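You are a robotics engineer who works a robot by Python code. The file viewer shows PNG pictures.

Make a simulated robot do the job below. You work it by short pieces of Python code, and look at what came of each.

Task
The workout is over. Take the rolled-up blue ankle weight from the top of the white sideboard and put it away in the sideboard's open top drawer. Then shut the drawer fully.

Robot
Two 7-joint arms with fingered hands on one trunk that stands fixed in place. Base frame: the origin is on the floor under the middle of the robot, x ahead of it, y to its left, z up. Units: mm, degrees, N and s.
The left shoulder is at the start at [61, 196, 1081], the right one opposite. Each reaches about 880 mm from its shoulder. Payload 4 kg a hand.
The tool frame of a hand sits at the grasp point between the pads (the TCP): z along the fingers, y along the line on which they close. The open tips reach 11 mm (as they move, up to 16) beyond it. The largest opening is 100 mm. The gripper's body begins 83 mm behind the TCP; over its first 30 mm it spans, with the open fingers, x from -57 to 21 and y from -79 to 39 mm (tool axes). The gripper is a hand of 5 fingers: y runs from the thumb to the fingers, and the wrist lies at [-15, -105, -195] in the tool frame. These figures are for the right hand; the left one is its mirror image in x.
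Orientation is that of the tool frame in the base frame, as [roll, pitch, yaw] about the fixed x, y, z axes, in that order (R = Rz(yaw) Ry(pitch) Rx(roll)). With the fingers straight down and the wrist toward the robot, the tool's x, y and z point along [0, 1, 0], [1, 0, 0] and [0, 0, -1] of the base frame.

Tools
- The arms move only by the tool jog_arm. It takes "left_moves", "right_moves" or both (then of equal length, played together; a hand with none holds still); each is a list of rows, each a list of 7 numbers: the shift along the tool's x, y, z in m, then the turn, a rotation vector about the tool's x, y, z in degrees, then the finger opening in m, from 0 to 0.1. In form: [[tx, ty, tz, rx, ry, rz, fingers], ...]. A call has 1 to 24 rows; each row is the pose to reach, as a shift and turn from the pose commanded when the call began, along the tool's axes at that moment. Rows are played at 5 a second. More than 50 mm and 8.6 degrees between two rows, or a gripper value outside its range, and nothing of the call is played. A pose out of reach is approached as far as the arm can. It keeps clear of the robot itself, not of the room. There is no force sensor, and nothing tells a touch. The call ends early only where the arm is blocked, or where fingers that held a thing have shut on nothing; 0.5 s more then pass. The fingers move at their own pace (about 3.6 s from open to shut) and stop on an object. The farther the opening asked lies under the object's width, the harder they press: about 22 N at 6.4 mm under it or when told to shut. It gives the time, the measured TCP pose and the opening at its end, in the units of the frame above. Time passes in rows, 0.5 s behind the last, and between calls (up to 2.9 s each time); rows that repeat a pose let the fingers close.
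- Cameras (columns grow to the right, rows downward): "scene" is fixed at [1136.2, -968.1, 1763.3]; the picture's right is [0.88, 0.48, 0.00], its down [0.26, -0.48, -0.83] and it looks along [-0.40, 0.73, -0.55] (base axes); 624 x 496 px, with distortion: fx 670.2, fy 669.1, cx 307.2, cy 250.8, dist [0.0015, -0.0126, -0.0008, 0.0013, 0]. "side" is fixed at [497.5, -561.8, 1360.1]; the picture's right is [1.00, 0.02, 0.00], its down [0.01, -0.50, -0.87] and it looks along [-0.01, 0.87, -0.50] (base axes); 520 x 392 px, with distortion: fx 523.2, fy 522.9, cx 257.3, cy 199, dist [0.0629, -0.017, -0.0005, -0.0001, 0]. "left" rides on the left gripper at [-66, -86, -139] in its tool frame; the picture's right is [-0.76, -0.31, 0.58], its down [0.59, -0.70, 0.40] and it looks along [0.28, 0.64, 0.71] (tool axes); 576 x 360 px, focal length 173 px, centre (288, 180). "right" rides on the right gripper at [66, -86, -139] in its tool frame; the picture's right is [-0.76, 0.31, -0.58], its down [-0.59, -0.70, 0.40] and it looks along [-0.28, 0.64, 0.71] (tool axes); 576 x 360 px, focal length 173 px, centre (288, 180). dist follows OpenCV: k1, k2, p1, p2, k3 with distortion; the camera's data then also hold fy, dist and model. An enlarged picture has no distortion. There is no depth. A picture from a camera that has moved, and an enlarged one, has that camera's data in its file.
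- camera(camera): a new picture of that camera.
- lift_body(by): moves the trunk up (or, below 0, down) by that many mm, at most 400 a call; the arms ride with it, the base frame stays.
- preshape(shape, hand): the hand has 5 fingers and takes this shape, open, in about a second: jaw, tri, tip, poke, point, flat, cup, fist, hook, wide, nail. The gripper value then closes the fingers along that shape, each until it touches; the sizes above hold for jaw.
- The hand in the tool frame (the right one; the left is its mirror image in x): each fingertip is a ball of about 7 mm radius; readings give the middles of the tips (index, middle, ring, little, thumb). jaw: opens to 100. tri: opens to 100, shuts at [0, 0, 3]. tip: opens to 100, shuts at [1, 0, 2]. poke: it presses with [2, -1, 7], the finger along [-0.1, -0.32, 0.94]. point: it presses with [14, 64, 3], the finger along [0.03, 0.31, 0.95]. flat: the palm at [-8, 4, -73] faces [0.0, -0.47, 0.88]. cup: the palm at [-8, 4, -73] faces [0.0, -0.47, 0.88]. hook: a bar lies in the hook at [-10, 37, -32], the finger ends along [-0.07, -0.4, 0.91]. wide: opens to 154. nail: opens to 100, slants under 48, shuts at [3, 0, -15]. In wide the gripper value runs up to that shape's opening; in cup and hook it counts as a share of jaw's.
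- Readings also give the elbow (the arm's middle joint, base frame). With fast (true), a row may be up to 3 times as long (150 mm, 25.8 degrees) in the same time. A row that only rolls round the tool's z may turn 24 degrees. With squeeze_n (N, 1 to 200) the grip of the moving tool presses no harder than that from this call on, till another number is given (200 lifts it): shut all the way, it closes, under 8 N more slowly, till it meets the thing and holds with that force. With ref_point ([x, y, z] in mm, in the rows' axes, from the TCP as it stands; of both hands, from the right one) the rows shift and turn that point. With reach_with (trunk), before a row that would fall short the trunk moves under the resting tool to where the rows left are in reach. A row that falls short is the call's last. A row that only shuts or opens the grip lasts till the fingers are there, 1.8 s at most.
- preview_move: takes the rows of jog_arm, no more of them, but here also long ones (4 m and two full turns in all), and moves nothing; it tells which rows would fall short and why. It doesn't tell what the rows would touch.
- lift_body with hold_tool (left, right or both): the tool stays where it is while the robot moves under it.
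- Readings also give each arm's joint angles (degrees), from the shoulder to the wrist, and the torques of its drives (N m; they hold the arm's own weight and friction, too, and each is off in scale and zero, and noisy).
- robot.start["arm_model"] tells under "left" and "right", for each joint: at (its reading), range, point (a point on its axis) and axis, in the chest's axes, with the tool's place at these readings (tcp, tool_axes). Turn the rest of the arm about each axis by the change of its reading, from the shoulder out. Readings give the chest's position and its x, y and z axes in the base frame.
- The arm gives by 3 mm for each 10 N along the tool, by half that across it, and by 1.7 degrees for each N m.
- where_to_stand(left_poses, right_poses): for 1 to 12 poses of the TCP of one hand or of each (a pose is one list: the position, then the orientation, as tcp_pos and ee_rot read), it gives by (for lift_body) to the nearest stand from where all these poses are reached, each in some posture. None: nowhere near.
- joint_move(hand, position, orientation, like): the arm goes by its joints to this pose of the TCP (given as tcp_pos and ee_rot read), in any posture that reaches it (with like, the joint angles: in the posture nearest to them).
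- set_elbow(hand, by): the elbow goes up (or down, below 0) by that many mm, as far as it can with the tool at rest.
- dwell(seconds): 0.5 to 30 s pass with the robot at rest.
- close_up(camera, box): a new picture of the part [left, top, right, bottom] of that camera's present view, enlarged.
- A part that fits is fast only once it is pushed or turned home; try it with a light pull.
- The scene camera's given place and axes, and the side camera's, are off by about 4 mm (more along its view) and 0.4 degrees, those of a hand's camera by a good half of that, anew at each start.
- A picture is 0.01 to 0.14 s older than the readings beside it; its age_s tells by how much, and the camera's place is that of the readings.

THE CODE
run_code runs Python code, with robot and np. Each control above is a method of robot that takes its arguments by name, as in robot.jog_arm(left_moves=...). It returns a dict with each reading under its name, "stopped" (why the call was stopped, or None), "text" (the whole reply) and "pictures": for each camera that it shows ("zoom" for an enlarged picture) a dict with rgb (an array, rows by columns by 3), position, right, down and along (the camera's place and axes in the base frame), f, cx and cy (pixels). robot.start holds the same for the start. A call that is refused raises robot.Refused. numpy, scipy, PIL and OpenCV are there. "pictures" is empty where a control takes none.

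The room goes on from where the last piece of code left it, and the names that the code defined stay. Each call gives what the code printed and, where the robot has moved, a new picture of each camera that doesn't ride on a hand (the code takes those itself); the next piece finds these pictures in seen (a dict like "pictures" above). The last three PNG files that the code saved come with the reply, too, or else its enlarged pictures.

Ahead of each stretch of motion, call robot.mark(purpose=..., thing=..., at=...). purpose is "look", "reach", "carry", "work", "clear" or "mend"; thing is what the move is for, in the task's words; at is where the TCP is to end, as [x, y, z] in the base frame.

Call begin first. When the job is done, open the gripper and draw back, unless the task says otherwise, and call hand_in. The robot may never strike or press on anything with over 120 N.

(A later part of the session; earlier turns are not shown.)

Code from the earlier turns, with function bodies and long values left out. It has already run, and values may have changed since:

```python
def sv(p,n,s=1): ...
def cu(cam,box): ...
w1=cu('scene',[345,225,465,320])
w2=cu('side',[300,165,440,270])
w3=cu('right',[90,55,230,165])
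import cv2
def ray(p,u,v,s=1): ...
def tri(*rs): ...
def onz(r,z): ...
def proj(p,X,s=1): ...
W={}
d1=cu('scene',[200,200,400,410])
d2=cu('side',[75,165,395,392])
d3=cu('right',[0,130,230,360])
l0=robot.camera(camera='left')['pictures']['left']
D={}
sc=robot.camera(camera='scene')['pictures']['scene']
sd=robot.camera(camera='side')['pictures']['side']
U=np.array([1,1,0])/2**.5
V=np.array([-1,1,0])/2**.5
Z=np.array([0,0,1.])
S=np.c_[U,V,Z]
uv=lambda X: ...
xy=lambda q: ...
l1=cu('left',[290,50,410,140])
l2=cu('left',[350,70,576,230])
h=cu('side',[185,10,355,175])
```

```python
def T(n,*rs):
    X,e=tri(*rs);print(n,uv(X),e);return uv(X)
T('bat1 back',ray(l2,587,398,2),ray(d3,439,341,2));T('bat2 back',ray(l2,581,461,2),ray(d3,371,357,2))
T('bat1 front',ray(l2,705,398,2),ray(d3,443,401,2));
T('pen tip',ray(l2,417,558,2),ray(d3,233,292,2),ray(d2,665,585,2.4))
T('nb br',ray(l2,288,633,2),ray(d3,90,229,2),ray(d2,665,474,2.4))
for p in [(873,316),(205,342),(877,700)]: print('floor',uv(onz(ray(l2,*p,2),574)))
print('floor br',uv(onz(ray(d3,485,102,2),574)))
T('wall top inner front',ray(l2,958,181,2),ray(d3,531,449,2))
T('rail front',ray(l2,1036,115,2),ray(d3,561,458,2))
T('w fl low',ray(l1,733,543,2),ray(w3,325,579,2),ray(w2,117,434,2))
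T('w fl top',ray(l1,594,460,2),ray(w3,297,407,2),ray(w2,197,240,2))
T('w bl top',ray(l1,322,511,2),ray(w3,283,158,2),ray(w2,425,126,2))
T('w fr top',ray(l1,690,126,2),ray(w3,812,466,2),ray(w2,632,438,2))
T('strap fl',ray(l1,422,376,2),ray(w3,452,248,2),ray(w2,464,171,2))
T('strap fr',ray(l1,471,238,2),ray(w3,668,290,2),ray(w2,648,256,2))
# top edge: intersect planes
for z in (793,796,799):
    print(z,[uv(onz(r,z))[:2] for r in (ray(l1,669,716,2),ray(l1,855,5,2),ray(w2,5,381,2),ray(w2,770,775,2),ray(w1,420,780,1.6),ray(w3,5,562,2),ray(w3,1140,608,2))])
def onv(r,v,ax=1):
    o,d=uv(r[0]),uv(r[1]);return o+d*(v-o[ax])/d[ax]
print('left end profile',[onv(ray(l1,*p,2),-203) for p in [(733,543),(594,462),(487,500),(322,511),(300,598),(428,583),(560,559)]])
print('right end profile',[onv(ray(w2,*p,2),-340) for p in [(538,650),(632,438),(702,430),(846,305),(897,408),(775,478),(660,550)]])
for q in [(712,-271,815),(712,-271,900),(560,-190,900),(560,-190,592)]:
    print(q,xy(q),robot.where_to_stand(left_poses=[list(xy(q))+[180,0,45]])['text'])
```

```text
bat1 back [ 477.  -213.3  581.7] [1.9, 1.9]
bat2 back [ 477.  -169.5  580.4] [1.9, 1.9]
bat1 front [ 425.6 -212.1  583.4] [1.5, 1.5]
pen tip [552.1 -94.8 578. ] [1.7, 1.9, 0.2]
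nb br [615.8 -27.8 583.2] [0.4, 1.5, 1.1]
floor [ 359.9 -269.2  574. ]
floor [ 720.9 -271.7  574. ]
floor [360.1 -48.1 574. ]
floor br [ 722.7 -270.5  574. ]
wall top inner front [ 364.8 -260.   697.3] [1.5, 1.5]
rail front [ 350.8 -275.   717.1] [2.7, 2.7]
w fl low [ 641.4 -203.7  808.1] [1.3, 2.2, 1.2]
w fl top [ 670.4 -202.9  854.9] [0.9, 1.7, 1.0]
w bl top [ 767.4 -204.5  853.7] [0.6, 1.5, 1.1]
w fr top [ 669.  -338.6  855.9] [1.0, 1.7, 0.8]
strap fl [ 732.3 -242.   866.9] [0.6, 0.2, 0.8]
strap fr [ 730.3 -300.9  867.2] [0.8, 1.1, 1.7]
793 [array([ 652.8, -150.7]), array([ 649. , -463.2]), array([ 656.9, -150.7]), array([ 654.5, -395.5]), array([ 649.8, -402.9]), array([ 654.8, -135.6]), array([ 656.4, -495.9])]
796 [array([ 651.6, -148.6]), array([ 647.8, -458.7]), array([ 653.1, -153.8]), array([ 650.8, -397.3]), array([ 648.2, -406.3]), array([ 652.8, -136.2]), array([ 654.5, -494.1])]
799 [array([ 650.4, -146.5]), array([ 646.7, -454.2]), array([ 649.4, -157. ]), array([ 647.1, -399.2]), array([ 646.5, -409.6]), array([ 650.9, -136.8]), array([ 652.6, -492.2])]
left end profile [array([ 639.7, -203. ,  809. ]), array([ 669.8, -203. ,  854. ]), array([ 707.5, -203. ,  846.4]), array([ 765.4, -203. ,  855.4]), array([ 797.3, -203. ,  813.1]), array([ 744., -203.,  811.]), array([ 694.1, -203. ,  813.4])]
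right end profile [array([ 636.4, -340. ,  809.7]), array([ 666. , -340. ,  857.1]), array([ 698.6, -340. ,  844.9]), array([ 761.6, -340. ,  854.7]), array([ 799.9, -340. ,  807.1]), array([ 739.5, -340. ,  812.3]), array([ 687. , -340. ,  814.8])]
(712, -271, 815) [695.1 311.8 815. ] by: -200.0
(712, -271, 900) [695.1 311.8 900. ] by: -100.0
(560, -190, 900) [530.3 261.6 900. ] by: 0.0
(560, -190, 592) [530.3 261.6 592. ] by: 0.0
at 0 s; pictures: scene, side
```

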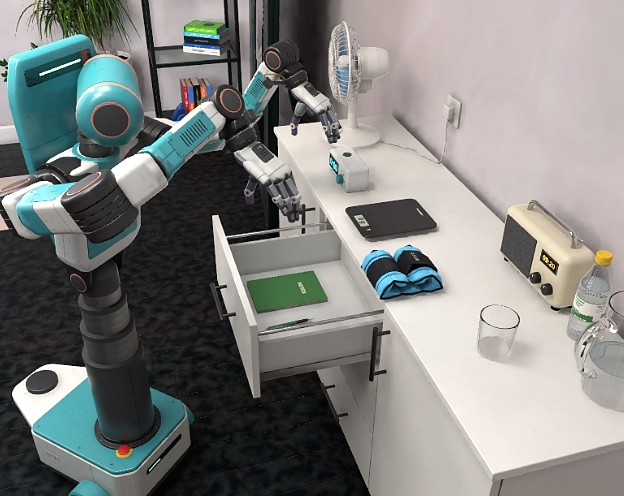

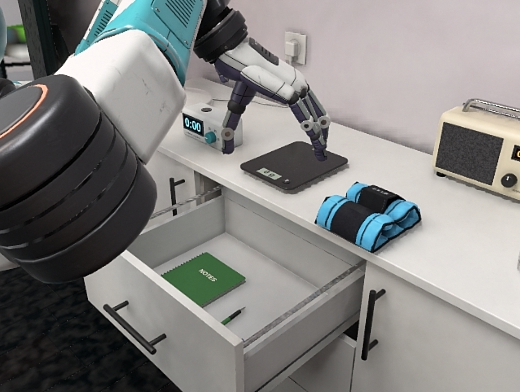

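```python
robot.mark(purpose='reach',thing='blue ankle weight',at=[696,312,815])
r=robot.preshape(shape='wide',hand='left');print(r['text'])
h=cu('scene',[262,50,372,155]);sv(h,'a.png',2)
l0=robot.camera(camera='left')['pictures']['left'];sv(l0,'b.png',2)
```

```text
t: 0.9
left_tcp_pos: [354.2, 500.2, 1040.1]
left_ee_rot: [-180.0, 0.0, 90.0]
left_gripper_width: 152.2
left_shape: wide
left_fingertips: [[-5.8, 81.9, -19.1], [10.9, 82.3, -14.2], [27.5, 81.1, -15.8], [46.4, 71.9, -38.7], [-0.2, -84.8, -13.1]]
left_joint angles: [-0.9, 68.6, 60.4, 116.5, 81.9, -107.5, 7.8]
left_joint torques: [7.54, 10.22, 3.87, -0.18, -0.17, 0.75, -0.05]
left_elbow: [61.1, 524.1, 977.1]
right_tcp_pos: [508.5, 41.3, 1092.8]
right_ee_rot: [-179.9, 0.0, 90.0]
right_gripper_width: 99.9
right_shape: jaw
right_fingertips: [[5.8, 55.3, 0.0], [-11.3, 56.9, 4.2], [-28.4, 56.5, 0.2], [-42.9, 53.2, -21.4], [-0.5, -58.1, 3.1]]
right_joint angles: [120.2, 19.2, -79.7, 103.4, -102.3, 98.3, -98.0]
right_joint torques: [15.55, 1.35, 8.94, -3.8, -0.77, -0.12, 0.32]
right_elbow: [364.5, -281.7, 1212.2]
trunk travel left (down, up): [-281.0, 466.0]
chest position: [41.3, 0.1, 1083.8]
chest axes: [[0.9905, -0.0001, -0.1379], [0.0001, 1.0, -0.0002], [0.1379, 0.0001, 0.9905]]
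at 1 s; pictures: scene, side, a.png, b.png
```

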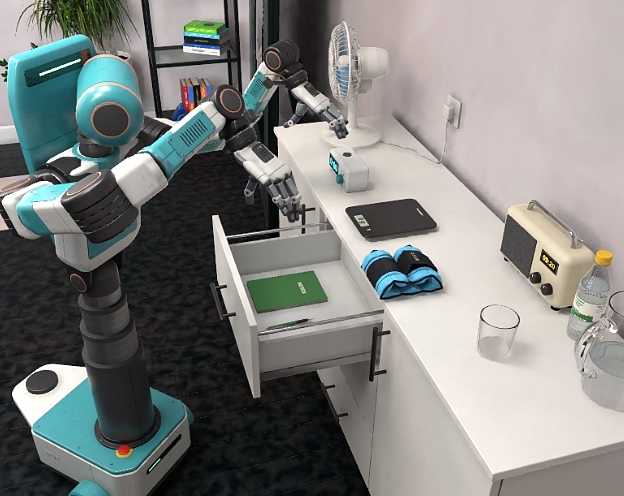

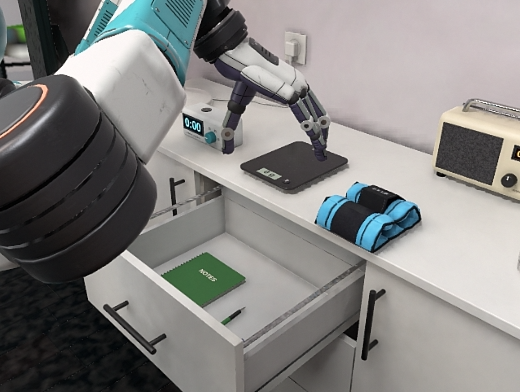

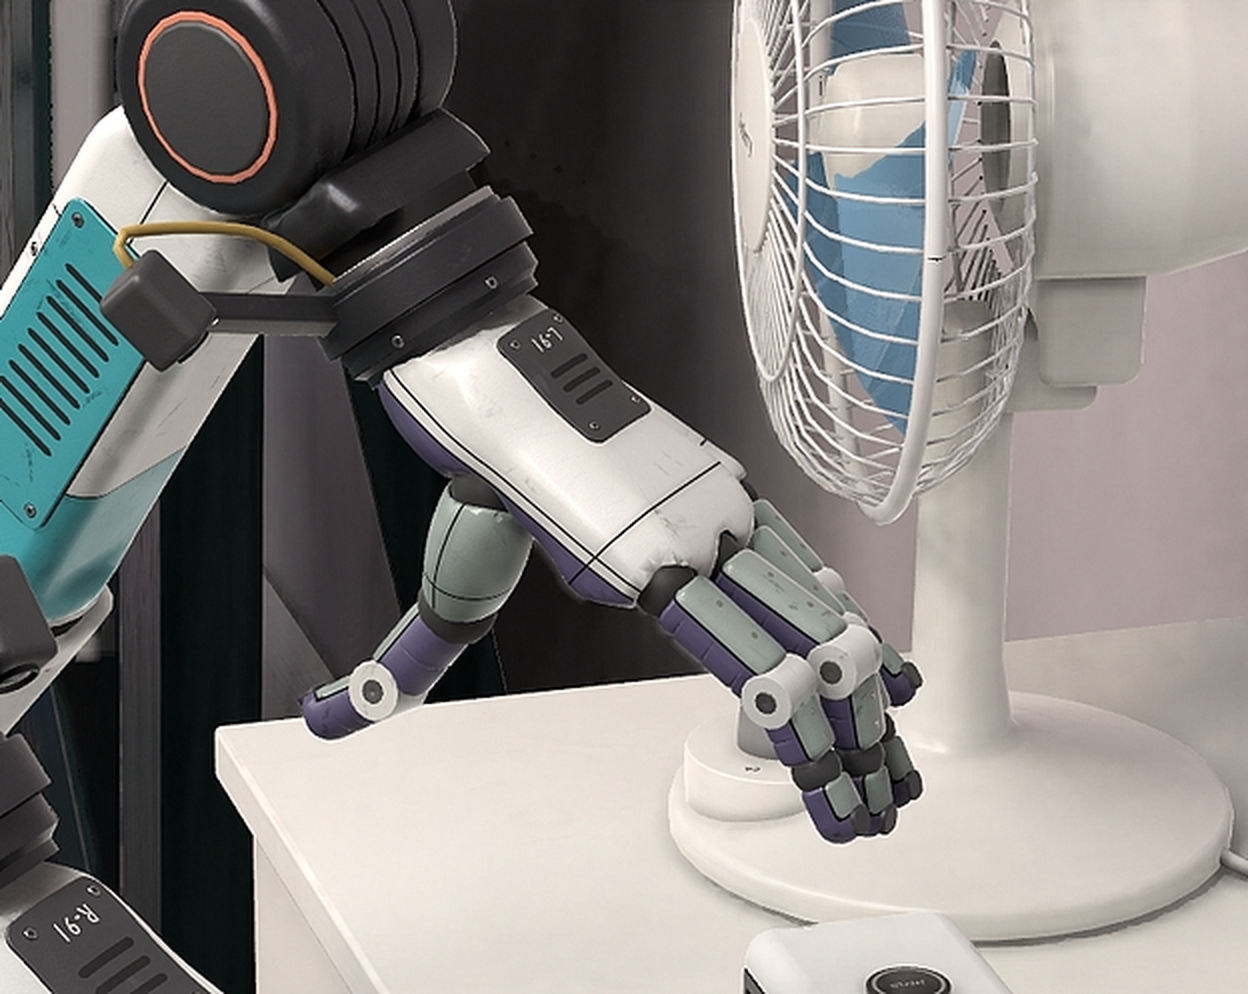

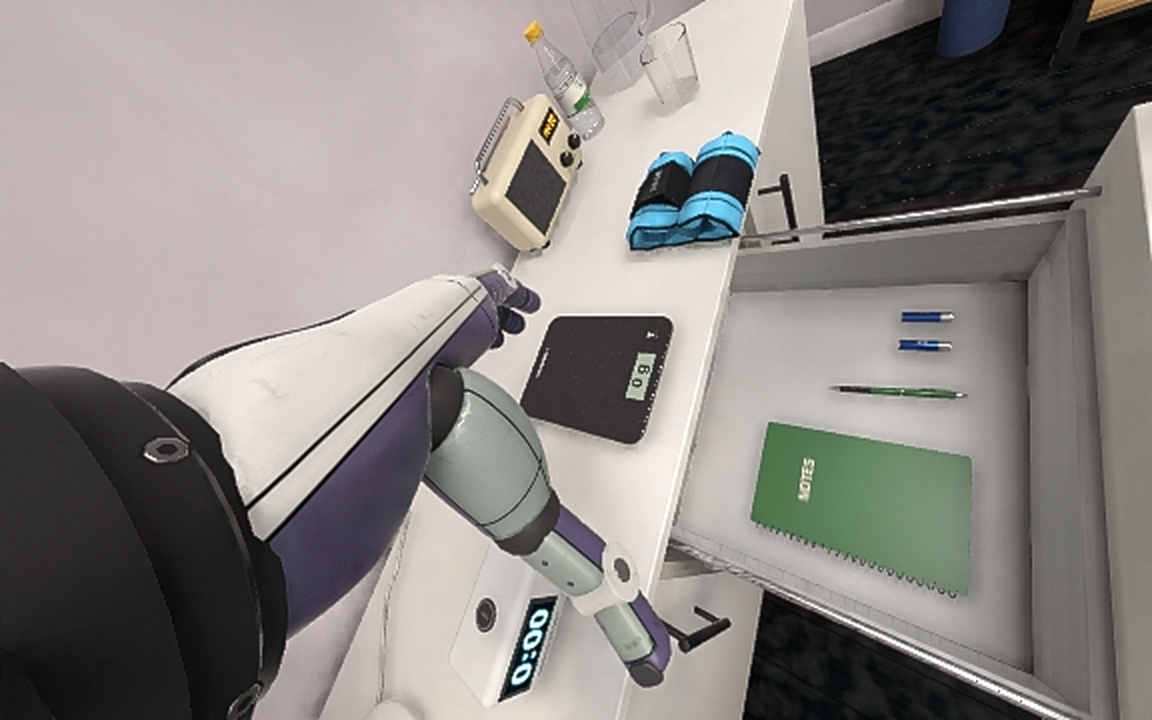

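```python
from scipy.spatial.transform import Rotation as Ro
def pose(r,h='left'):
    return np.array(r[h+'_tcp_pos']),Ro.from_euler('xyz',r[h+'_ee_rot'],degrees=True).as_matrix()
p0,R0=pose(r)
def intool(rr,x,p,R):
    o=R.T@(rr[0]-p);d=R.T@rr[1];return o+d*(x-o[0])/d[0]
print('wide thumb')
for n,a,b in [('IP joint',(372,691),(622,571)),('nail',(303,703),(648,675))]:
    X,e=tri(ray(h,*a,2),ray(l0,*b,2));print(n,R0.T@(X-p0),e)
for n,a,x in [('th tip',(326,716),0),('th IP',(372,691),-8),('th MCP',(455,615),0),('th base',(478,492),0),('ix tip',(835,820),-6),('ix DIP',(814,768),-6),('ix PIP',(765,702),-13),('ix MCP',(668,592),-6),('palm',(585,597),0)]:
    print(n,intool(ray(h,*a,2),x,p0,R0))
hr=cu('side',[185,10,355,175]);pr,Rr=pose(r,'right')
print('jaw right')
for n,a,x in [('th tip',(324,660),0),('th IP',(316,586),-8),('th MCP',(360,458),0),('th base',(400,345),0),('ring tip',(765,692),-28),('mid PIP',(777,532),-18),('mid MCP',(690,375),-11),('lit PIP',(693,548),-52),('lit MCP',(632,415),-45)]:
    print(n,intool(ray(hr,*a,2),x,pr,Rr))
```

```text
wide thumb
IP joint [ -4.1 -65.8 -19. ] [0.5, 0.5]
nail [  5.2 -93.2  -6.9] [0.5, 0.5]
th tip [  0.  -83.   -6.7]
th IP [ -8.  -63.  -21.3]
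th MCP [  0.  -40.3 -45.5]
th base [  0.  -32.8 -83. ]
ix tip [ -6.   82.4 -11.6]
ix DIP [ -6.   75.6 -25.6]
ix PIP [-13.   63.7 -45.1]
ix MCP [ -6.   29.9 -67.8]
palm [ -0.    1.  -58.7]
jaw right
th tip [  0.  -56.7   6.7]
th IP [ -8.  -57.6 -17.6]
th MCP [  0.  -46.2 -49.1]
th base [  0.  -35.8 -78.4]
ring tip [-28.   56.6   1.8]
mid PIP [-18.   58.  -37.2]
mid MCP [-11.   35.1 -74.9]
lit PIP [-52.   34.6 -46.4]
lit MCP [-45.   19.5 -76.3]
at 1 s; pictures: 026_zoom.png
```

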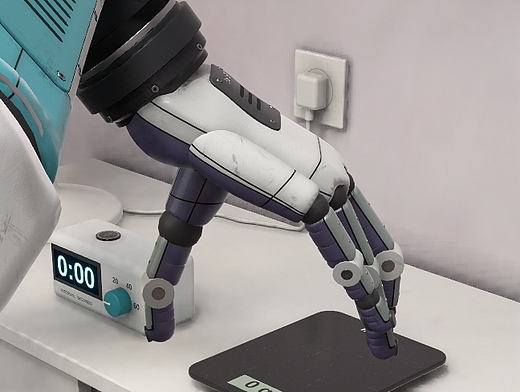

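```python
a=cu('side',[350,185,436,255]);b=cu('scene',[355,235,455,310]);c=cu('left',[305,75,390,130])
sv(a,'a.png',2.2);sv(b,'b.png',2);sv(c,'c.png',2)
```

```text
at 1 s; pictures: a.png, b.png, c.png
```

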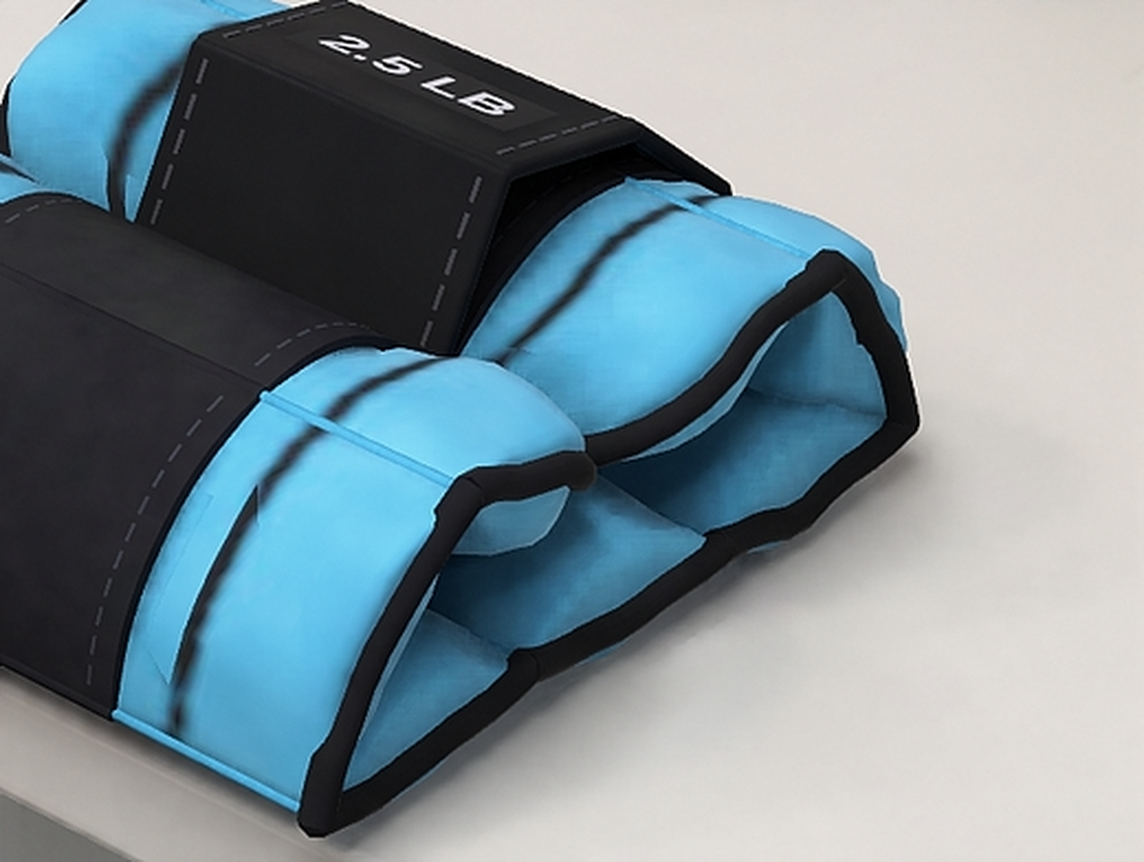

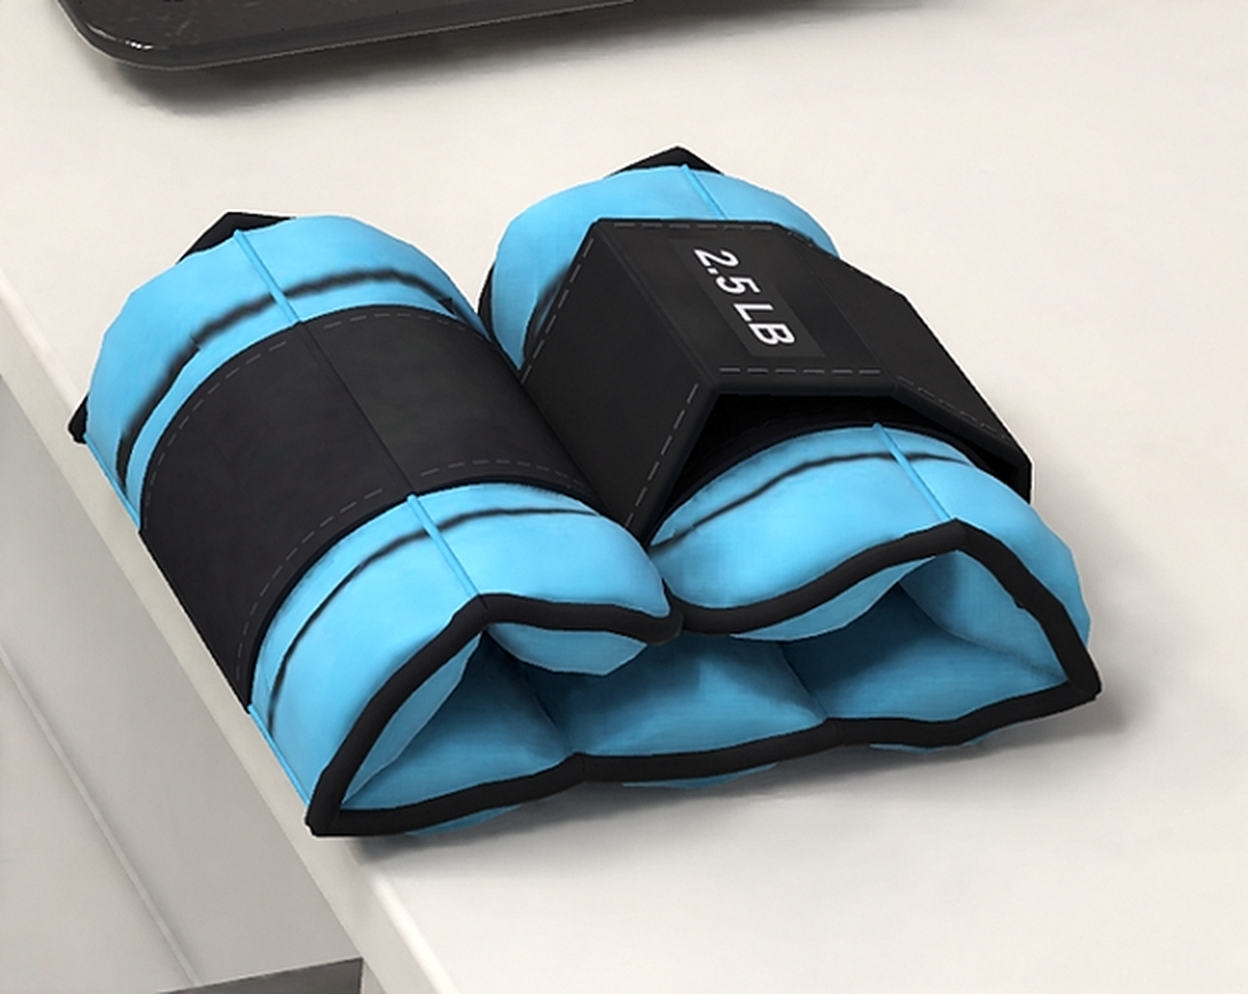

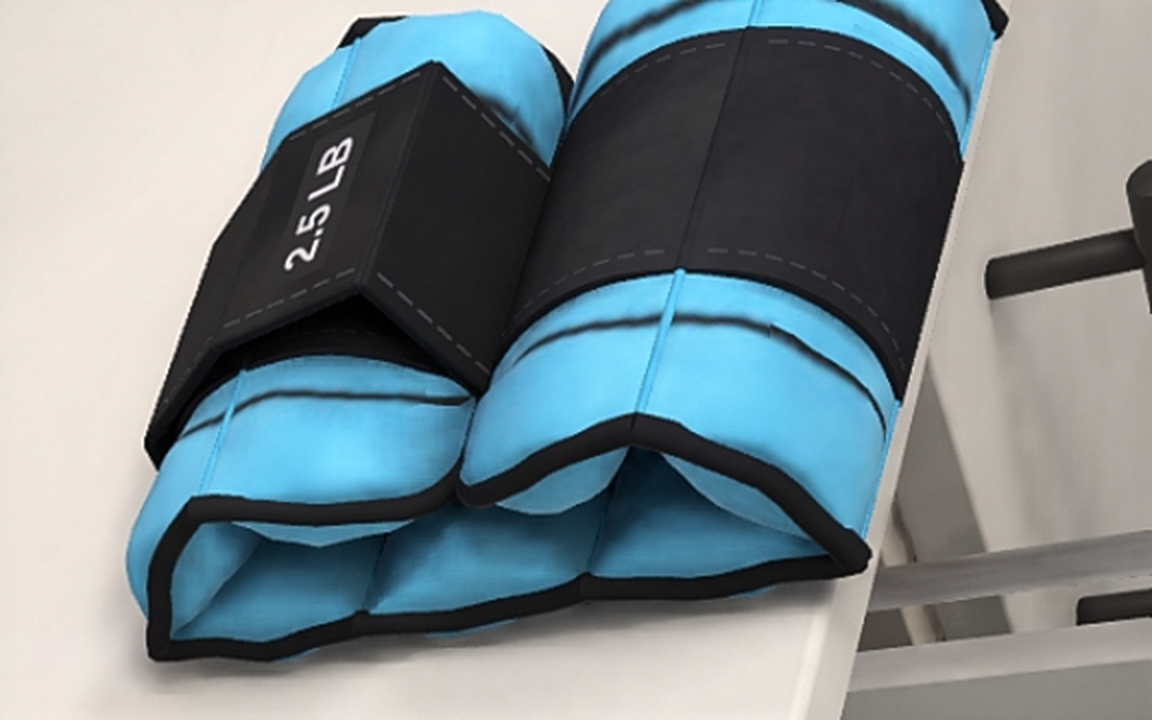

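```python
print('strap edge, scene, v=-301')
for p in [(248,708),(262,650),(295,590),(345,535),(412,497),(480,484),(545,487),(595,506),(630,540),(712,390),(895,387),(1030,465)]:
    print(p,onv(ray(b,*p,2),-301))
print('strap edge, left cam, v=-242')
for p in [(901,402),(870,345),(820,308),(755,280),(680,268),(610,280),(550,310),(510,350),(485,398),(362,286),(218,348),(147,447)]:
    print(p,onv(ray(c,*p,2),-242))
AM=robot.start['arm_model']
def fk(q,hand='left',chest=None):
    m=AM[hand];Rc=np.eye(3);t=np.zeros(3);pts=[]
    for i in range(7):
        p=np.array(m['point'][i]);ax=np.array(m['axis'][i]);ax/=np.linalg.norm(ax)
        pts.append(Rc@p+t)
        Ri=Ro.from_rotvec(ax*np.radians(q[i]-m['at'][i])).as_matrix()
        t=Rc@(p-Ri@p)+t;Rc=Rc@Ri
    tcp=Rc@np.array(m['tcp'])+t;Rt=Rc@np.array(m['tool_axes']).T
    cp,cR=chest if chest else (np.array(robot.start['chest position']),np.array(robot.start['chest axes']).T)
    return cp+cR@tcp,cR@Rt,[cp+cR@p for p in pts]
print(fk(AM['left']['at']))
def Rphi(phi,yaw=0):
    f=np.radians(phi);Rz=Ro.from_euler('z',yaw,degrees=True).as_matrix()
    return Rz@np.c_[V,np.sin(f)*U+np.cos(f)*Z,np.cos(f)*U-np.sin(f)*Z]
from scipy.optimize import least_squares
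def ik(p,R,q0,hand='left',elz=None,chest=None):
    rg=np.array(AM[hand]['range'])
    def f(q):
        a,b_,pts=fk(q,hand,chest)
        e=[a-p,200*Ro.from_matrix(b_@R.T).as_rotvec(),0.01*(q-np.array(q0))]
        if elz is not None: e.append([0.1*(pts[3][2]-elz)])
        return np.concatenate(e)
    s=least_squares(f,np.clip(q0,rg[:,0]+.1,rg[:,1]-.1),bounds=(rg[:,0],rg[:,1]))
    return s.x,np.linalg.norm(s.fun[:6])
q0=AM['left']['at']
for n,p,phi in [('valley',(660,-273,822),55),('drag',(633,-273,803),25),('shut',(643,-273,825),25),('lift',(560,-200,930),50),('place',(600,-170,610),70)]:
    for ez in (None,850,950,1050):
        q,e=ik(xy(p),Rphi(phi),q0,elz=ez);pts=fk(q)[2]
        print(n,ez,q,round(e,1),'elbow',uv(pts[3]),'wrist',uv(pts[5]))
```

```text
strap edge, scene, v=-301
(248, 708) [ 638.7 -301.   805.1]
(262, 650) [ 640.7 -301.   818.4]
(295, 590) [ 646.6 -301.   831.2]
(345, 535) [ 656.1 -301.   842.1]
(412, 497) [ 669.3 -301.   848.3]
(480, 484) [ 683.1 -301.   848.5]
(545, 487) [ 696.7 -301.   845.1]
(595, 506) [ 707.5 -301.   838.5]
(630, 540) [ 715.6 -301.   828.9]
(712, 390) [ 729.6 -301.   861.1]
(895, 387) [ 768.3 -301.   854.2]
(1030, 465) [ 799.5 -301.   829.8]
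strap edge, left cam, v=-242
(901, 402) [ 640.6 -242.   808.2]
(870, 345) [ 642.7 -242.   824.4]
(820, 308) [ 649.1 -242.   836.2]
(755, 280) [ 658.5 -242.   846.3]
(680, 268) [ 670.6 -242.   853.3]
(610, 280) [ 683.9 -242.   854.3]
(550, 310) [ 697.4 -242.   850.5]
(510, 350) [ 708.7 -242.   842.6]
(485, 398) [ 718.4 -242.   831.3]
(362, 286) [ 731.3 -242.   867.6]
(218, 348) [ 768.4 -242.   860.9]
(147, 447) [ 799.2 -242.   837.9]
(array([ 353.5,  498.6, 1040.8]), array([[ 0.,  1.,  0.],
       [ 1., -0., -0.],
       [-0.,  0., -1.]]), [array([  60.7,  125.1, 1081.4]), array([  60.7,  196.1, 1081.4]), array([  54.9,  291.9, 1044.2]), array([ 60.1, 525.2, 979.4]), array([ 125. ,  541.7, 1061.4]), array([ 248.4,  513.7, 1235.7]), array([ 281.5,  513.6, 1191.8])])
valley None [ 37.3  16.9 -26.2  98.1 -37.9 -85.9  60.7] 0.0 elbow [375.1  25.2 805.2] wrist [ 462.1 -258.   921.4]
valley 850 [ 45.9  28.5 -43.   98.1 -25.8 -93.9  73.6] 0.0 elbow [432.6  50.6 849.7] wrist [ 462.1 -258.   921.4]
valley 950 [  68.7   39.6  -76.9   98.1   -3.9 -100.    96.4] 0.0 elbow [497.4  57.  949.4] wrist [ 462.1 -258.1  921.4]
valley 1050 [  93.6   38.2 -111.2   98.1   16.2  -97.7  117.4] 0.0 elbow [ 517.8   28.1 1049.1] wrist [ 462.1 -258.1  921.4]
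drag None [ 33.8  21.9 -45.2  89.2 -68.6 -85.2  87.6] 0.0 elbow [372.3  57.7 797. ] wrist [ 411.9 -258.   790.2]
drag 850 [  20.4  -23.    10.9   89.2 -125.2  -35.    94.4] 0.3 elbow [159.9 -64.7 777.3] wrist [ 412.1 -258.4  790.2]
drag 950 [  20.5  -23.    10.9   89.1 -125.3  -35.1   94.4] 0.6 elbow [160.2 -65.  777.4] wrist [ 412.3 -258.8  790.3]
drag 1050 [  20.6  -23.    10.9   88.9 -125.3  -35.2   94.4] 1.0 elbow [160.5 -65.3 777.5] wrist [ 412.5 -259.3  790.3]
shut None [ 34.7  22.4 -43.1  91.3 -67.4 -83.9  84.5] 0.0 elbow [377.9  56.9 800.9] wrist [ 421.9 -258.   812.2]
shut 850 [  22.2  -23.    11.4   91.2 -120.9  -33.3   88.7] 0.3 elbow [166.7 -71.2 780.4] wrist [ 422.1 -258.4  812.3]
shut 950 [  22.3  -23.    11.4   91.1 -120.9  -33.4   88.7] 0.7 elbow [167.  -71.5 780.5] wrist [ 422.3 -258.8  812.3]
shut 1050 [  22.4  -23.    11.4   91.  -120.9  -33.5   88.7] 1.1 elbow [167.3 -71.8 780.7] wrist [ 422.5 -259.3  812.4]
lift None [  35.2   22.2  -30.6  129.6  -42.3 -107.9   47.4] 0.0 elbow [384.6  55.8 805.9] wrist [ 354.2 -185.  1011.8]
lift 850 [  42.1   31.   -39.8  129.6  -34.3 -115.    57.1] 0.1 elbow [429.5  74.3 843.1] wrist [ 354.3 -184.9 1011.7]
lift 950 [  42.8   32.3  -40.7  129.8  -33.  -115.    58.5] 2.3 elbow [434.2  78.5 847.7] wrist [ 355.3 -183.3 1010.7]
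lift 1050 [  43.6   33.8  -42.   129.9  -31.5 -115.    60.3] 4.8 elbow [439.9  83.5 853.7] wrist [ 356.5 -181.1 1009.5]
place None [ 11.5  16.2 -15.8  97.4 -35.2 -70.8  68.7] 0.0 elbow [279.  122.6 752. ] wrist [ 434.6 -155.   757.2]
place 850 [ 35.6  42.9 -61.7  97.4 -11.6 -85.7 102.7] 0.0 elbow [430.5 149.5 849.3] wrist [ 434.6 -155.1  757.3]
place 950 [  70.    44.7 -110.1   97.4    8.5  -86.4  129.4] 0.0 elbow [499.5  90.7 948.7] wrist [ 434.6 -155.1  757.2]
place 1050 [  93.    30.  -147.    97.5   26.2  -78.8  153.5] 0.2 elbow [ 506.4   -7.  1029.9] wrist [ 434.7 -155.2  757.5]
at 1 s; pictures: none, as the robot has not moved
```

```python
from scipy.spatial.transform import Slerp
from scipy.interpolate import PchipInterpolator
cur={'p':p0.copy(),'R':R0.copy(),'g':0.154}
def rows_of(poses):
    out=[]
    for p,R,g in poses:
        out.append([float(x) for x in list(cur['R'].T@(p-cur['p'])/1000)+list(Ro.from_matrix(cur['R'].T@R).as_rotvec(degrees=True))+[g]])
    return out
def path(wps,n,ease=True,ts=None):
    w=[(cur['p'],cur['R'],cur['g'])]+wps
    if ts is None:
        d=[max(np.linalg.norm(b[0]-a[0])/50,np.degrees(Ro.from_matrix(a[1].T@b[1]).magnitude())/8.6,1e-3) for a,b in zip(w,w[1:])]
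        ts=np.r_[0,np.cumsum(d)]/sum(d)
    P_=PchipInterpolator(ts,np.array([uv(x[0]) for x in w]));G=PchipInterpolator(ts,[x[2] for x in w])
    RV=PchipInterpolator(ts,np.array([Ro.from_matrix(cur['R'].T@x[1]).as_rotvec() for x in w]))
    s=np.arange(1,n+1)/n
    if ease: s=0.35*s+0.65*(3*s*s-2*s**3)
    s=np.clip(s,0,1)
    return [(xy(P_(t)),cur['R']@Ro.from_rotvec(RV(t)).as_matrix(),float(np.clip(G(t),0,0.154))) for t in s]
def show(r):
    p,R=pose(r)
    print('stopped',r['stopped'],'t',r['t'],'tcp uv',uv(p),'rot',r['left_ee_rot'],'w',r['left_gripper_width'])
    print(' q',r['left_joint angles'],'tau',r['left_joint torques'],'elbow uv',uv(r['left_elbow']),'chest',r['chest position'])
    print(' tips tool',r['left_fingertips']);print(' tips uv',[uv(p+R@np.array(t)) for t in r['left_fingertips']])
def go(poses,**k):
    global r
    r=robot.jog_arm(left_moves=rows_of(poses),**k)
    if r['stopped'] is None: cur.update(p=poses[-1][0],R=poses[-1][1],g=poses[-1][2])
    else:
        p,R=pose(r);cur.update(p=p,R=R,g=poses[-1][2]);print(r['text'])
    show(r);print(' err',uv(pose(r)[0]-poses[-1][0]));return r
def atF(F,phi,w,g=None):
    R=Rphi(phi);return (xy(F)-R@np.array([0,w/2+7,3.0]),R,w/1000 if g is None else g)
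pre=atF((709,-276,885),55,100)
ps=path([(xy((640,-150,975)),Rphi(66,-14),0.115),pre],14)
for p,R,g in ps: print(uv(p),round(g,3))
print(robot.preview_move(left_moves=rows_of(ps+[atF((713,-276,846),55,100),atF((662,-276,848),30,80)]))['text'])
```

```text
[ 606.4   86.6 1039.8] 0.151
[ 609.6   62.3 1038.2] 0.147
[ 613.8   32.  1034.5] 0.142
[ 618.5   -2.3 1027.8] 0.137
[ 623.6  -38.9 1018.2] 0.131
[ 629.   -76.2 1005.8] 0.125
[ 634.4 -112.9  991.4] 0.12
[ 639.6 -147.6  976.1] 0.115
[ 644.6 -179.5  957.8] 0.111
[ 649.1 -207.9  934.5] 0.108
[ 653.1 -232.1  909.8] 0.105
[ 656.4 -251.7  886.7] 0.103
[ 658.9 -266.4  867.7] 0.101
[ 660.6 -276.   854.8] 0.1
left hand would fall short: row 14, 15, 16 (row 14: joint 1, 2 at its end (1 is at the shoulder); short by 10.0 mm and 1.0 degrees; another posture of the arm reaches the last pose; with reach_with the robot looks for a place from which the rows are in reach)
left fingertips at the last pose, as now bent (base frame): [[666.0, 266.0, 890.0], [657.0, 281.0, 888.0], [643.0, 291.0, 888.0], [614.0, 288.0, 892.0], [606.0, 215.0, 743.0]]
at 1 s; pictures: scene, side
```

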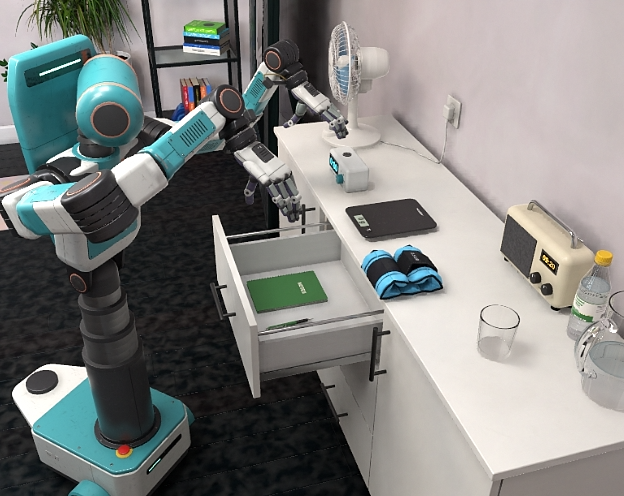

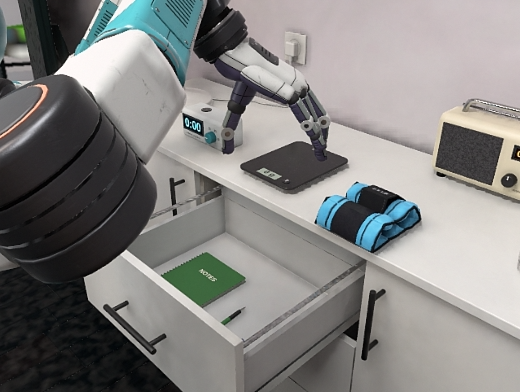

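```python
qq=np.array([68.7,39.6,-76.9,98.1,-3.9,-100,96.4])
Q={}
for n,F,phi,w in [('pre',(709,-276,915),55,100),('groove',(713,-276,846),55,100),('drag',(662,-276,848),30,85),('shut',(662,-276,845),30,42),('lift',(650,-260,910),35,42),('lift2',(590,-172,930),45,42),('lift3',(590,-172,880),55,42),('down',(590,-172,760),70,42),('place',(620,-172,620),70,42)]:
    p,R,_=atF(F,phi,w)
    for ez in (880,950,1020):
        q,e=ik(p,R,qq,elz=ez);pts=fk(q)[2];Q[n,ez]=q
        print(n,ez,q,round(e,1),'elbow',uv(pts[3]),'wrist',uv(pts[5]))
qa=np.array(r['left_joint angles']);qb=Q['pre',950]
for t in np.linspace(0,1,11):
    p,R,pts=fk(qa+(qb-qa)*t);print(round(t,1),uv(p),uv(pts[3]),uv(pts[5]),uv(p+R@[0,90,-10]))
T('fan front',ray(sc,660,120,2),ray(h,742,130,2)) if 0 else None
print('fan base',uv(onz(ray(sc,705,272,2),801)),'timer',uv(onz(ray(sc,700,385,2),801)),'radio',uv(onz(ray(sc,1012,520,2),801)),'scale',uv(onz(ray(sc,730,478,2),812)))
```

```text
pre 880 [ 53.1  30.2 -44.1 101.7 -20.4 -99.7  69.5] 0.0 elbow [455.6  39.7 880.3] wrist [ 462.7 -261.   984.2]
pre 950 [  68.    38.8  -66.1  101.7   -5.1 -103.3   85.6] 0.0 elbow [497.3  53.5 950.1] wrist [ 462.7 -261.1  984.2]
pre 1020 [  84.9   41.7  -88.9  101.7    8.8 -102.9  100.1] 0.0 elbow [ 517.5   50.4 1019.9] wrist [ 462.7 -261.1  984.2]
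groove 880 [ 52.6  33.1 -53.8  96.3 -18.7 -95.7  81.8] 0.0 elbow [458.3  55.2 880.2] wrist [ 466.7 -261.   915.2]
groove 950 [ 69.2  39.2 -78.   96.3  -3.6 -98.8  97.4] 0.0 elbow [497.3  53.8 950. ] wrist [ 466.7 -261.1  915.2]
groove 1020 [  86.8   39.1 -102.5   96.3   10.7  -97.9  112.1] 0.0 elbow [ 515.2   35.5 1019.8] wrist [ 466.7 -261.1  915.2]
drag 880 [  55.2   32.6  -75.9   91.9  -40.8 -103.5   97.6] 0.0 elbow [456.9  47.  880.1] wrist [ 413.3 -261.1  813.1]
drag 950 [  73.5   32.9 -102.    91.9  -21.3 -112.1  112.5] 0.0 elbow [489.9  15.9 949.9] wrist [ 413.3 -261.1  813.1]
drag 1020 [  90.    26.4 -126.8   91.9    1.5 -115.   130.7] 0.0 elbow [ 495.   -33.2 1019.7] wrist [ 413.3 -261.1  813.1]
shut 880 [  54.5   33.2  -72.1   92.7  -41.6 -101.3   94.9] 0.0 elbow [457.7  51.2 880.2] wrist [ 424.1 -261.1  828.7]
shut 950 [  72.7   34.5  -97.9   92.7  -23.2 -110.1  109.1] 0.0 elbow [492.1  25.2 949.9] wrist [ 424.1 -261.1  828.7]
shut 1020 [  89.5   29.2 -122.7   92.7   -2.2 -113.7  126.4] 0.0 elbow [ 500.8  -18.4 1019.7] wrist [ 424.1 -261.1  828.7]
lift 880 [  52.    35.3  -59.6  106.6  -39.  -102.8   79.9] 0.0 elbow [459.9  67.6 880.2] wrist [ 411.5 -245.   914.5]
lift 950 [  69.3   40.1  -82.2  106.6  -24.4 -111.    93.7] 0.0 elbow [498.   59.2 950. ] wrist [ 411.5 -245.1  914.5]
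lift 1020 [  86.3   39.4 -103.9  106.6   -9.2 -115.   108.3] 0.3 elbow [ 515.1   38.1 1017.2] wrist [ 411.7 -244.9  914.6]
lift2 880 [  42.7   42.5  -48.9  132.1  -32.4 -115.    69.5] 0.2 elbow [453.5 127.9 872.2] wrist [ 356.1 -156.8  975.8]
lift2 950 [  43.7   43.8  -50.3  132.2  -31.1 -115.    71.1] 2.3 elbow [457.8 131.2 878.5] wrist [ 357.1 -154.8  975.2]
lift2 1020 [  45.    45.2  -52.1  132.4  -29.5 -115.    72.9] 4.6 elbow [462.8 134.9 886.3] wrist [ 358.4 -152.5  974.6]
lift3 880 [  41.1   43.2  -47.9  130.2  -21.5 -115.    75.3] 0.4 elbow [451.  135.4 870.4] wrist [ 367.7 -156.6  965.7]
lift3 950 [  44.    45.8  -51.6  130.4  -18.5 -115.    79.1] 3.5 elbow [461.4 140.6 885.4] wrist [ 369.3 -153.5  964.9]
lift3 1020 [ 101.6   49.9 -117.4  130.3   18.4 -115.   124. ] 3.6 elbow [ 526.1   97.7 1083. ] wrist [ 370.4 -154.4  967. ]
down 880 [  40.9   47.3  -55.6  121.1   -4.1 -106.2   92.2] 0.0 elbow [454.8 155.3 880.1] wrist [ 397.3 -157.1  900.5]
down 950 [  62.2   52.8  -81.6  121.1    8.1 -105.7  108.6] 0.0 elbow [496.8 141.1 950. ] wrist [ 397.3 -157.1  900.5]
down 1020 [  85.2   51.4 -109.1  121.1   19.2 -102.1  123.7] 0.0 elbow [ 520.2  111.1 1019.7] wrist [ 397.3 -157.1  900.5]
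place 880 [ 46.1  45.6 -76.9  98.7  -5.3 -88.4 111.3] 0.0 elbow [458.2 136.2 880. ] wrist [ 427.3 -157.1  760.5]
place 950 [  70.5   44.4 -110.6   98.7    8.9  -87.8  129.8] 0.0 elbow [499.9  88.2 949.7] wrist [ 427.3 -157.1  760.5]
place 1020 [  90.5   32.8 -141.6   98.7   23.8  -81.9  149.9] 0.0 elbow [ 509.1    8.8 1019.4] wrist [ 427.2 -157.1  760.5]
0.0 [ 602.6  102.3 1041.1] [413.9 328.9 979.6] [ 538.7  187.3 1235.9] [ 666.1   38.6 1051.2]
0.1 [625.   84.2 998.7] [420.8 311.7 959.6] [ 565.5  159.7 1198.8] [ 698.7   31.8 1002.9]
0.2 [642.5  58.6 957.7] [429.  290.7 941.9] [ 585.9  123.1 1162.4] [723.2  17.6 956.3]
0.3 [655.5  26.5 920.4] [438.4 266.1 927.3] [ 598.5   78.5 1128.5] [740.7  -3.9 915.2]
0.4 [664.4 -11.  888.8] [448.3 238.6 916.6] [ 602.3   27.5 1098.4] [752.4 -31.8 882.9]
0.5 [670.  -52.4 864.7] [458.4 208.7 910.3] [ 596.6  -27.5 1072.7] [759.6 -65.1 861.8]
0.6 [673.1 -96.2 849.4] [468.3 177.4 908.7] [ 581.7  -83.5 1051.3] [ 763.3 -102.8  853.4]
0.7 [ 674.  -141.3  843.7] [477.4 145.4 911.9] [ 558.6 -137.4 1033.2] [ 763.3 -143.7  858.5]
0.8 [ 672.8 -186.8  847.9] [485.5 113.6 920.1] [ 529.  -186.4 1017. ] [ 758.7 -187.1  876.6]
0.9 [ 668.7 -231.9  862. ] [492.2  82.7 932.9] [ 495.9 -228.1 1001.2] [ 747.8 -231.7  906.2]
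1.0 [ 660.6 -276.   884.8] [497.3  53.5 950.1] [ 462.7 -261.1  984.2] [ 728.6 -276.   944.6]
fan base [894.7 574.  801. ] timer [746.6 182.1 801. ] radio [1007.3 -272.6  801. ] scale [691.  -92.2 812. ]
at 1 s; pictures: none, as the robot has not moved
```

```python
for tp,phi,ez in [((650,-235,955),57,950),((650,-235,955),57,1000),((655,-260,950),55,990)]:
    qb,e=ik(xy(tp),Rphi(phi),qq,elz=ez);print(qb,e)
    for t in np.linspace(0,1,11):
        p,R,pts=fk(qa+(qb-qa)*t);print(round(t,1),uv(p),'el',uv(pts[3]),'wr',uv(pts[5]),'fing',uv(p+R@[0,85,-10]),'th',uv(p+R@[0,-85,-10]),'cam',uv(p+R@[-70,-95,-149]))
print('right thumb',uv(pr+Rr@[0,-58,3]),'fingers',uv(pr+Rr@[0,58,3]))
```

```text
[  65.2   41.6  -51.5  112.3   -3.5 -109.9   72.8] 0.001443357070321666
0.0 [ 602.6  102.3 1041.1] el [413.9 328.9 979.6] wr [ 538.7  187.3 1235.9] fing [ 662.6   42.1 1051.2] th [ 542.6  162.5 1051.1] cam [ 485.7  120.1 1189.9]
0.1 [ 621.5   87.5 1006.2] el [420.6 313.1 961.6] wr [ 557.9  161.6 1205.5] fing [ 690.    36.6 1011.9] th [ 554.1  138.4 1020.4] cam [ 512.4   87.7 1161.8]
0.2 [636.9  66.3 973.8] el [428.6 293.9 945.6] wr [ 572.3  128.9 1176.7] fing [711.6  24.6 976.1] th [564.2 107.9 991.5] cam [ 535.    50.4 1133.5]
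0.3 [649.1  39.3 945.9] el [437.7 271.6 932.4] wr [ 581.    90.  1150.9] fing [728.    6.2 946.2] th [572.4  72.  965.4] cam [ 552.2    8.6 1106.5]
0.4 [658.3   7.1 923.7] el [447.5 246.7 922.6] wr [ 583.1   45.9 1128.9] fing [740.1 -18.1 924.5] th [578.6  31.6 942.9] cam [ 562.9  -36.8 1082.2]
0.5 [664.8 -29.2 908.6] el [457.6 219.7 916.6] wr [ 578.    -1.6 1111. ] fing [748.3 -47.5 912.5] th [582.6 -11.8 924.8] cam [ 566.8  -84.6 1061.8]
0.6 [668.7 -68.5 901.4] el [467.6 191.2 914.7] wr [ 565.5  -50.6 1097.1] fing [752.8 -81.1 911.2] th [584.5 -57.1 911.6] cam [ 563.8 -133.2 1046.1]
0.7 [ 669.7 -109.7  902.6] el [477.2 161.7 917.2] wr [ 545.9  -98.8 1086.5] fing [ 752.9 -117.9  921.1] th [ 584.4 -102.9  903.9] cam [ 554.  -181.1 1035.4]
0.8 [ 667.5 -151.9  912.3] el [485.9 132.1 924. ] wr [ 520.  -144.3 1077.9] fing [ 747.7 -156.7  941.8] th [ 582.6 -148.4  902.2] cam [ 537.9 -226.6 1029.5]
0.9 [ 661.3 -194.   930. ] el [493.4 103.  935. ] wr [ 489.3 -185.2 1070. ] fing [ 735.9 -196.2  972. ] th [ 579.  -192.6  906.5] cam [ 516.  -268.3 1027.5]
1.0 [ 650. -235.  955.] el [499.5  75.  950.1] wr [ 455.7 -220.  1061.3] fing [ 715.8 -235.  1009.7] th [ 573.3 -235.   917.1] cam [ 489.2 -305.  1028.2]
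[  76.7   46.6  -66.8  112.3    6.4 -109.6   83.8] 0.0008885026635578871
0.0 [ 602.6  102.3 1041.1] el [413.9 328.9 979.6] wr [ 538.7  187.3 1235.9] fing [ 662.6   42.1 1051.2] th [ 542.6  162.5 1051.1] cam [ 485.7  120.1 1189.9]
0.1 [ 618.6   80.6 1007.4] el [423.3 311.5 964.2] wr [ 558.2  156.3 1207.1] fing [ 686.8   29.1 1012.6] th [ 551.9  132.1 1022.2] cam [ 511.6   82.5 1164.5]
0.2 [631.3  52.9 977. ] el [434.  291.  951.5] wr [ 572.1  118.5 1180.6] fing [705.3  10.  978. ] th [559.6  95.7 995.8] cam [ 532.7   40.1 1139. ]
0.3 [640.8  20.3 951.2] el [445.6 267.8 942.2] wr [ 579.3   75.  1157.3] fing [719.1 -14.3 949.8] th [565.3  54.7 972.3] cam [ 547.8   -6.4 1114.8]
0.4 [647.5 -15.9 931.1] el [457.8 242.5 936.9] wr [ 579.2   27.6 1137.8] fing [728.8 -42.8 929.8] th [568.9  10.5 952.2] cam [ 556.   -55.4 1093. ]
0.5 [651.9 -54.2 917.6] el [470.  215.8 936. ] wr [ 571.5  -21.8 1121.9] fing [735.2 -74.2 919.3] th [570.6 -35.  935.8] cam [ 557.3 -105.3 1074.4]
0.6 [654.5 -93.3 911.1] el [481.7 188.3 939.8] wr [ 556.5  -70.7 1109. ] fing [ 738.5 -107.2  919. ] th [570.8 -80.2 923.1] cam [ 552.1 -154.  1059.3]
0.7 [ 655.5 -131.7  911.7] el [492.6 160.9 948.2] wr [ 535.4 -116.8 1097.8] fing [ 738.9 -140.9  928.8] th [ 570.3 -123.7  914.6] cam [ 541.3 -199.7 1047.6]
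0.8 [ 655.2 -168.7  919.6] el [502.2 134.3 961.2] wr [ 509.8 -158.  1086.9] fing [ 735.7 -174.   948.1] th [ 570.2 -164.4  910.5] cam [ 526.3 -240.9 1039.1]
0.9 [ 653.5 -203.3  934.2] el [510.1 109.2 978.6] wr [ 482.3 -192.8 1075.1] fing [ 728.3 -205.7  975.7] th [ 571.1 -201.7  911.2] cam [ 508.3 -276.3 1032.9]
1.0 [ 650. -235.  955.] el [ 516.2   86.3 1000. ] wr [ 455.7 -220.1 1061.3] fing [ 715.8 -235.  1009.7] th [ 573.3 -235.   917.1] cam [ 489.2 -305.  1028.2]
[  75.8   42.3  -66.9  107.6    1.9 -108.3   82.9] 0.0007982733015245223
0.0 [ 602.6  102.3 1041.1] el [413.9 328.9 979.6] wr [ 538.7  187.3 1235.9] fing [ 662.6   42.1 1051.2] th [ 542.6  162.5 1051.1] cam [ 485.7  120.1 1189.9]
0.1 [ 621.2   82.1 1004.4] el [422.5 311.  961.8] wr [ 561.2  158.2 1204.1] fing [ 689.8   31.3 1009.4] th [ 554.   133.  1019.3] cam [ 515.    83.8 1162.1]
0.2 [635.9  54.7 970.5] el [432.7 289.5 946.7] wr [ 577.9  120.9 1174.3] fing [710.7  13.2 971. ] th [563.7  96.4 989.8] cam [ 539.4   41.5 1133.8]
0.3 [647.   21.3 941.4] el [443.9 264.7 935.3] wr [ 587.6   76.5 1148. ] fing [726.  -11.6 939. ] th [571.1  54.1 963.4] cam [ 557.2   -6.  1106.7]
0.4 [654.8 -16.8 918.5] el [455.8 237.2 928.2] wr [ 589.3   26.6 1126. ] fing [736.7 -41.7 915.9] th [576.    7.8 940.8] cam [ 567.3  -57.3 1082.3]
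0.5 [660.  -57.9 902.9] el [467.8 207.9 925.9] wr [ 582.5  -26.2 1108.5] fing [743.7 -75.7 903.3] th [578.4 -40.6 922.5] cam [ 569.5 -110.4 1061.7]
0.6 [ 662.9 -100.4  895.6] el [479.4 177.5 928.7] wr [ 567.4  -79.3 1094.8] fing [ 747.3 -112.3  902.3] th [579.  -89.2 908.8] cam [ 564.1 -162.9 1045.5]
0.7 [ 663.9 -142.8  896.7] el [490.  147.  936.7] wr [ 545.  -129.9 1083.6] fing [ 747.6 -150.2  913.1] th [ 578.6 -136.5  900.2] cam [ 552.2 -212.8 1033.6]
0.8 [ 663.3 -184.1  906.5] el [499.3 117.1 949.8] wr [ 517.2 -175.6 1073.4] fing [ 743.7 -188.2  935.3] th [ 578.2 -181.1  897.1] cam [ 535.  -258.2 1025.6]
0.9 [ 660.5 -223.4  924.5] el [506.7  88.8 967.7] wr [ 486.8 -214.4 1062.4] fing [ 734.6 -225.2  967.3] th [ 578.5 -222.4  900.1] cam [ 514.3 -297.6 1020.7]
1.0 [ 655. -260.  950.] el [512.1  62.7 990. ] wr [ 457.1 -245.1 1049.4] fing [ 718.9 -260.  1006.9] th [ 579.6 -260.   909.4] cam [ 491.7 -330.  1017.6]
right thumb [ 347.8 -289.3 1089.9] fingers [ 429.8 -371.4 1089.7]
at 1 s; pictures: none, as the robot has not moved
```

```python
tp=xy((650,-235,955));Rt=Rphi(57)
qb,e=ik(tp,Rt,qq,elz=975)
robot.mark(purpose='reach',thing='blue ankle weight',at=[float(x) for x in atF((713,-276,846),55,100)[0]])
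r=robot.joint_move(hand='left',position=[float(x) for x in tp],orientation=[float(x) for x in Ro.from_matrix(Rt).as_euler('xyz',degrees=True)],like=[float(x) for x in qb])
show(r);cur.update(p=tp,R=Rt)
l0=robot.camera(camera='left')['pictures']['left'];sv(l0,'b.png',2)
```

```text
stopped None t 5.0 tcp uv [ 649.6 -235.3  954.1] rot [147.1, -0.1, 135.3] w 153.4
 q [74.5, 45.7, -63.7, 112.3, 4.6, -110.2, 81.6] tau [24.61, 1.23, 6.19, 0.69, -0.81, 0.24, -0.07] elbow uv [515.5  82.3 989.1] chest [41.6, 0.0, 1083.1]
 tips tool [[-6.0, 83.1, -20.5], [11.4, 84.7, -16.0], [28.0, 85.1, -20.3], [47.2, 75.7, -43.4], [0.0, -84.5, -14.0]]
 tips uv [array([ 708.3, -241.1, 1016.4]), array([ 712. , -223.6, 1013.6]), array([ 709.9, -207. , 1017.4]), array([ 689.4, -188. , 1031.7]), array([ 571.1, -235.6,  920. ])]
at 5 s; pictures: scene, side, b.png
```

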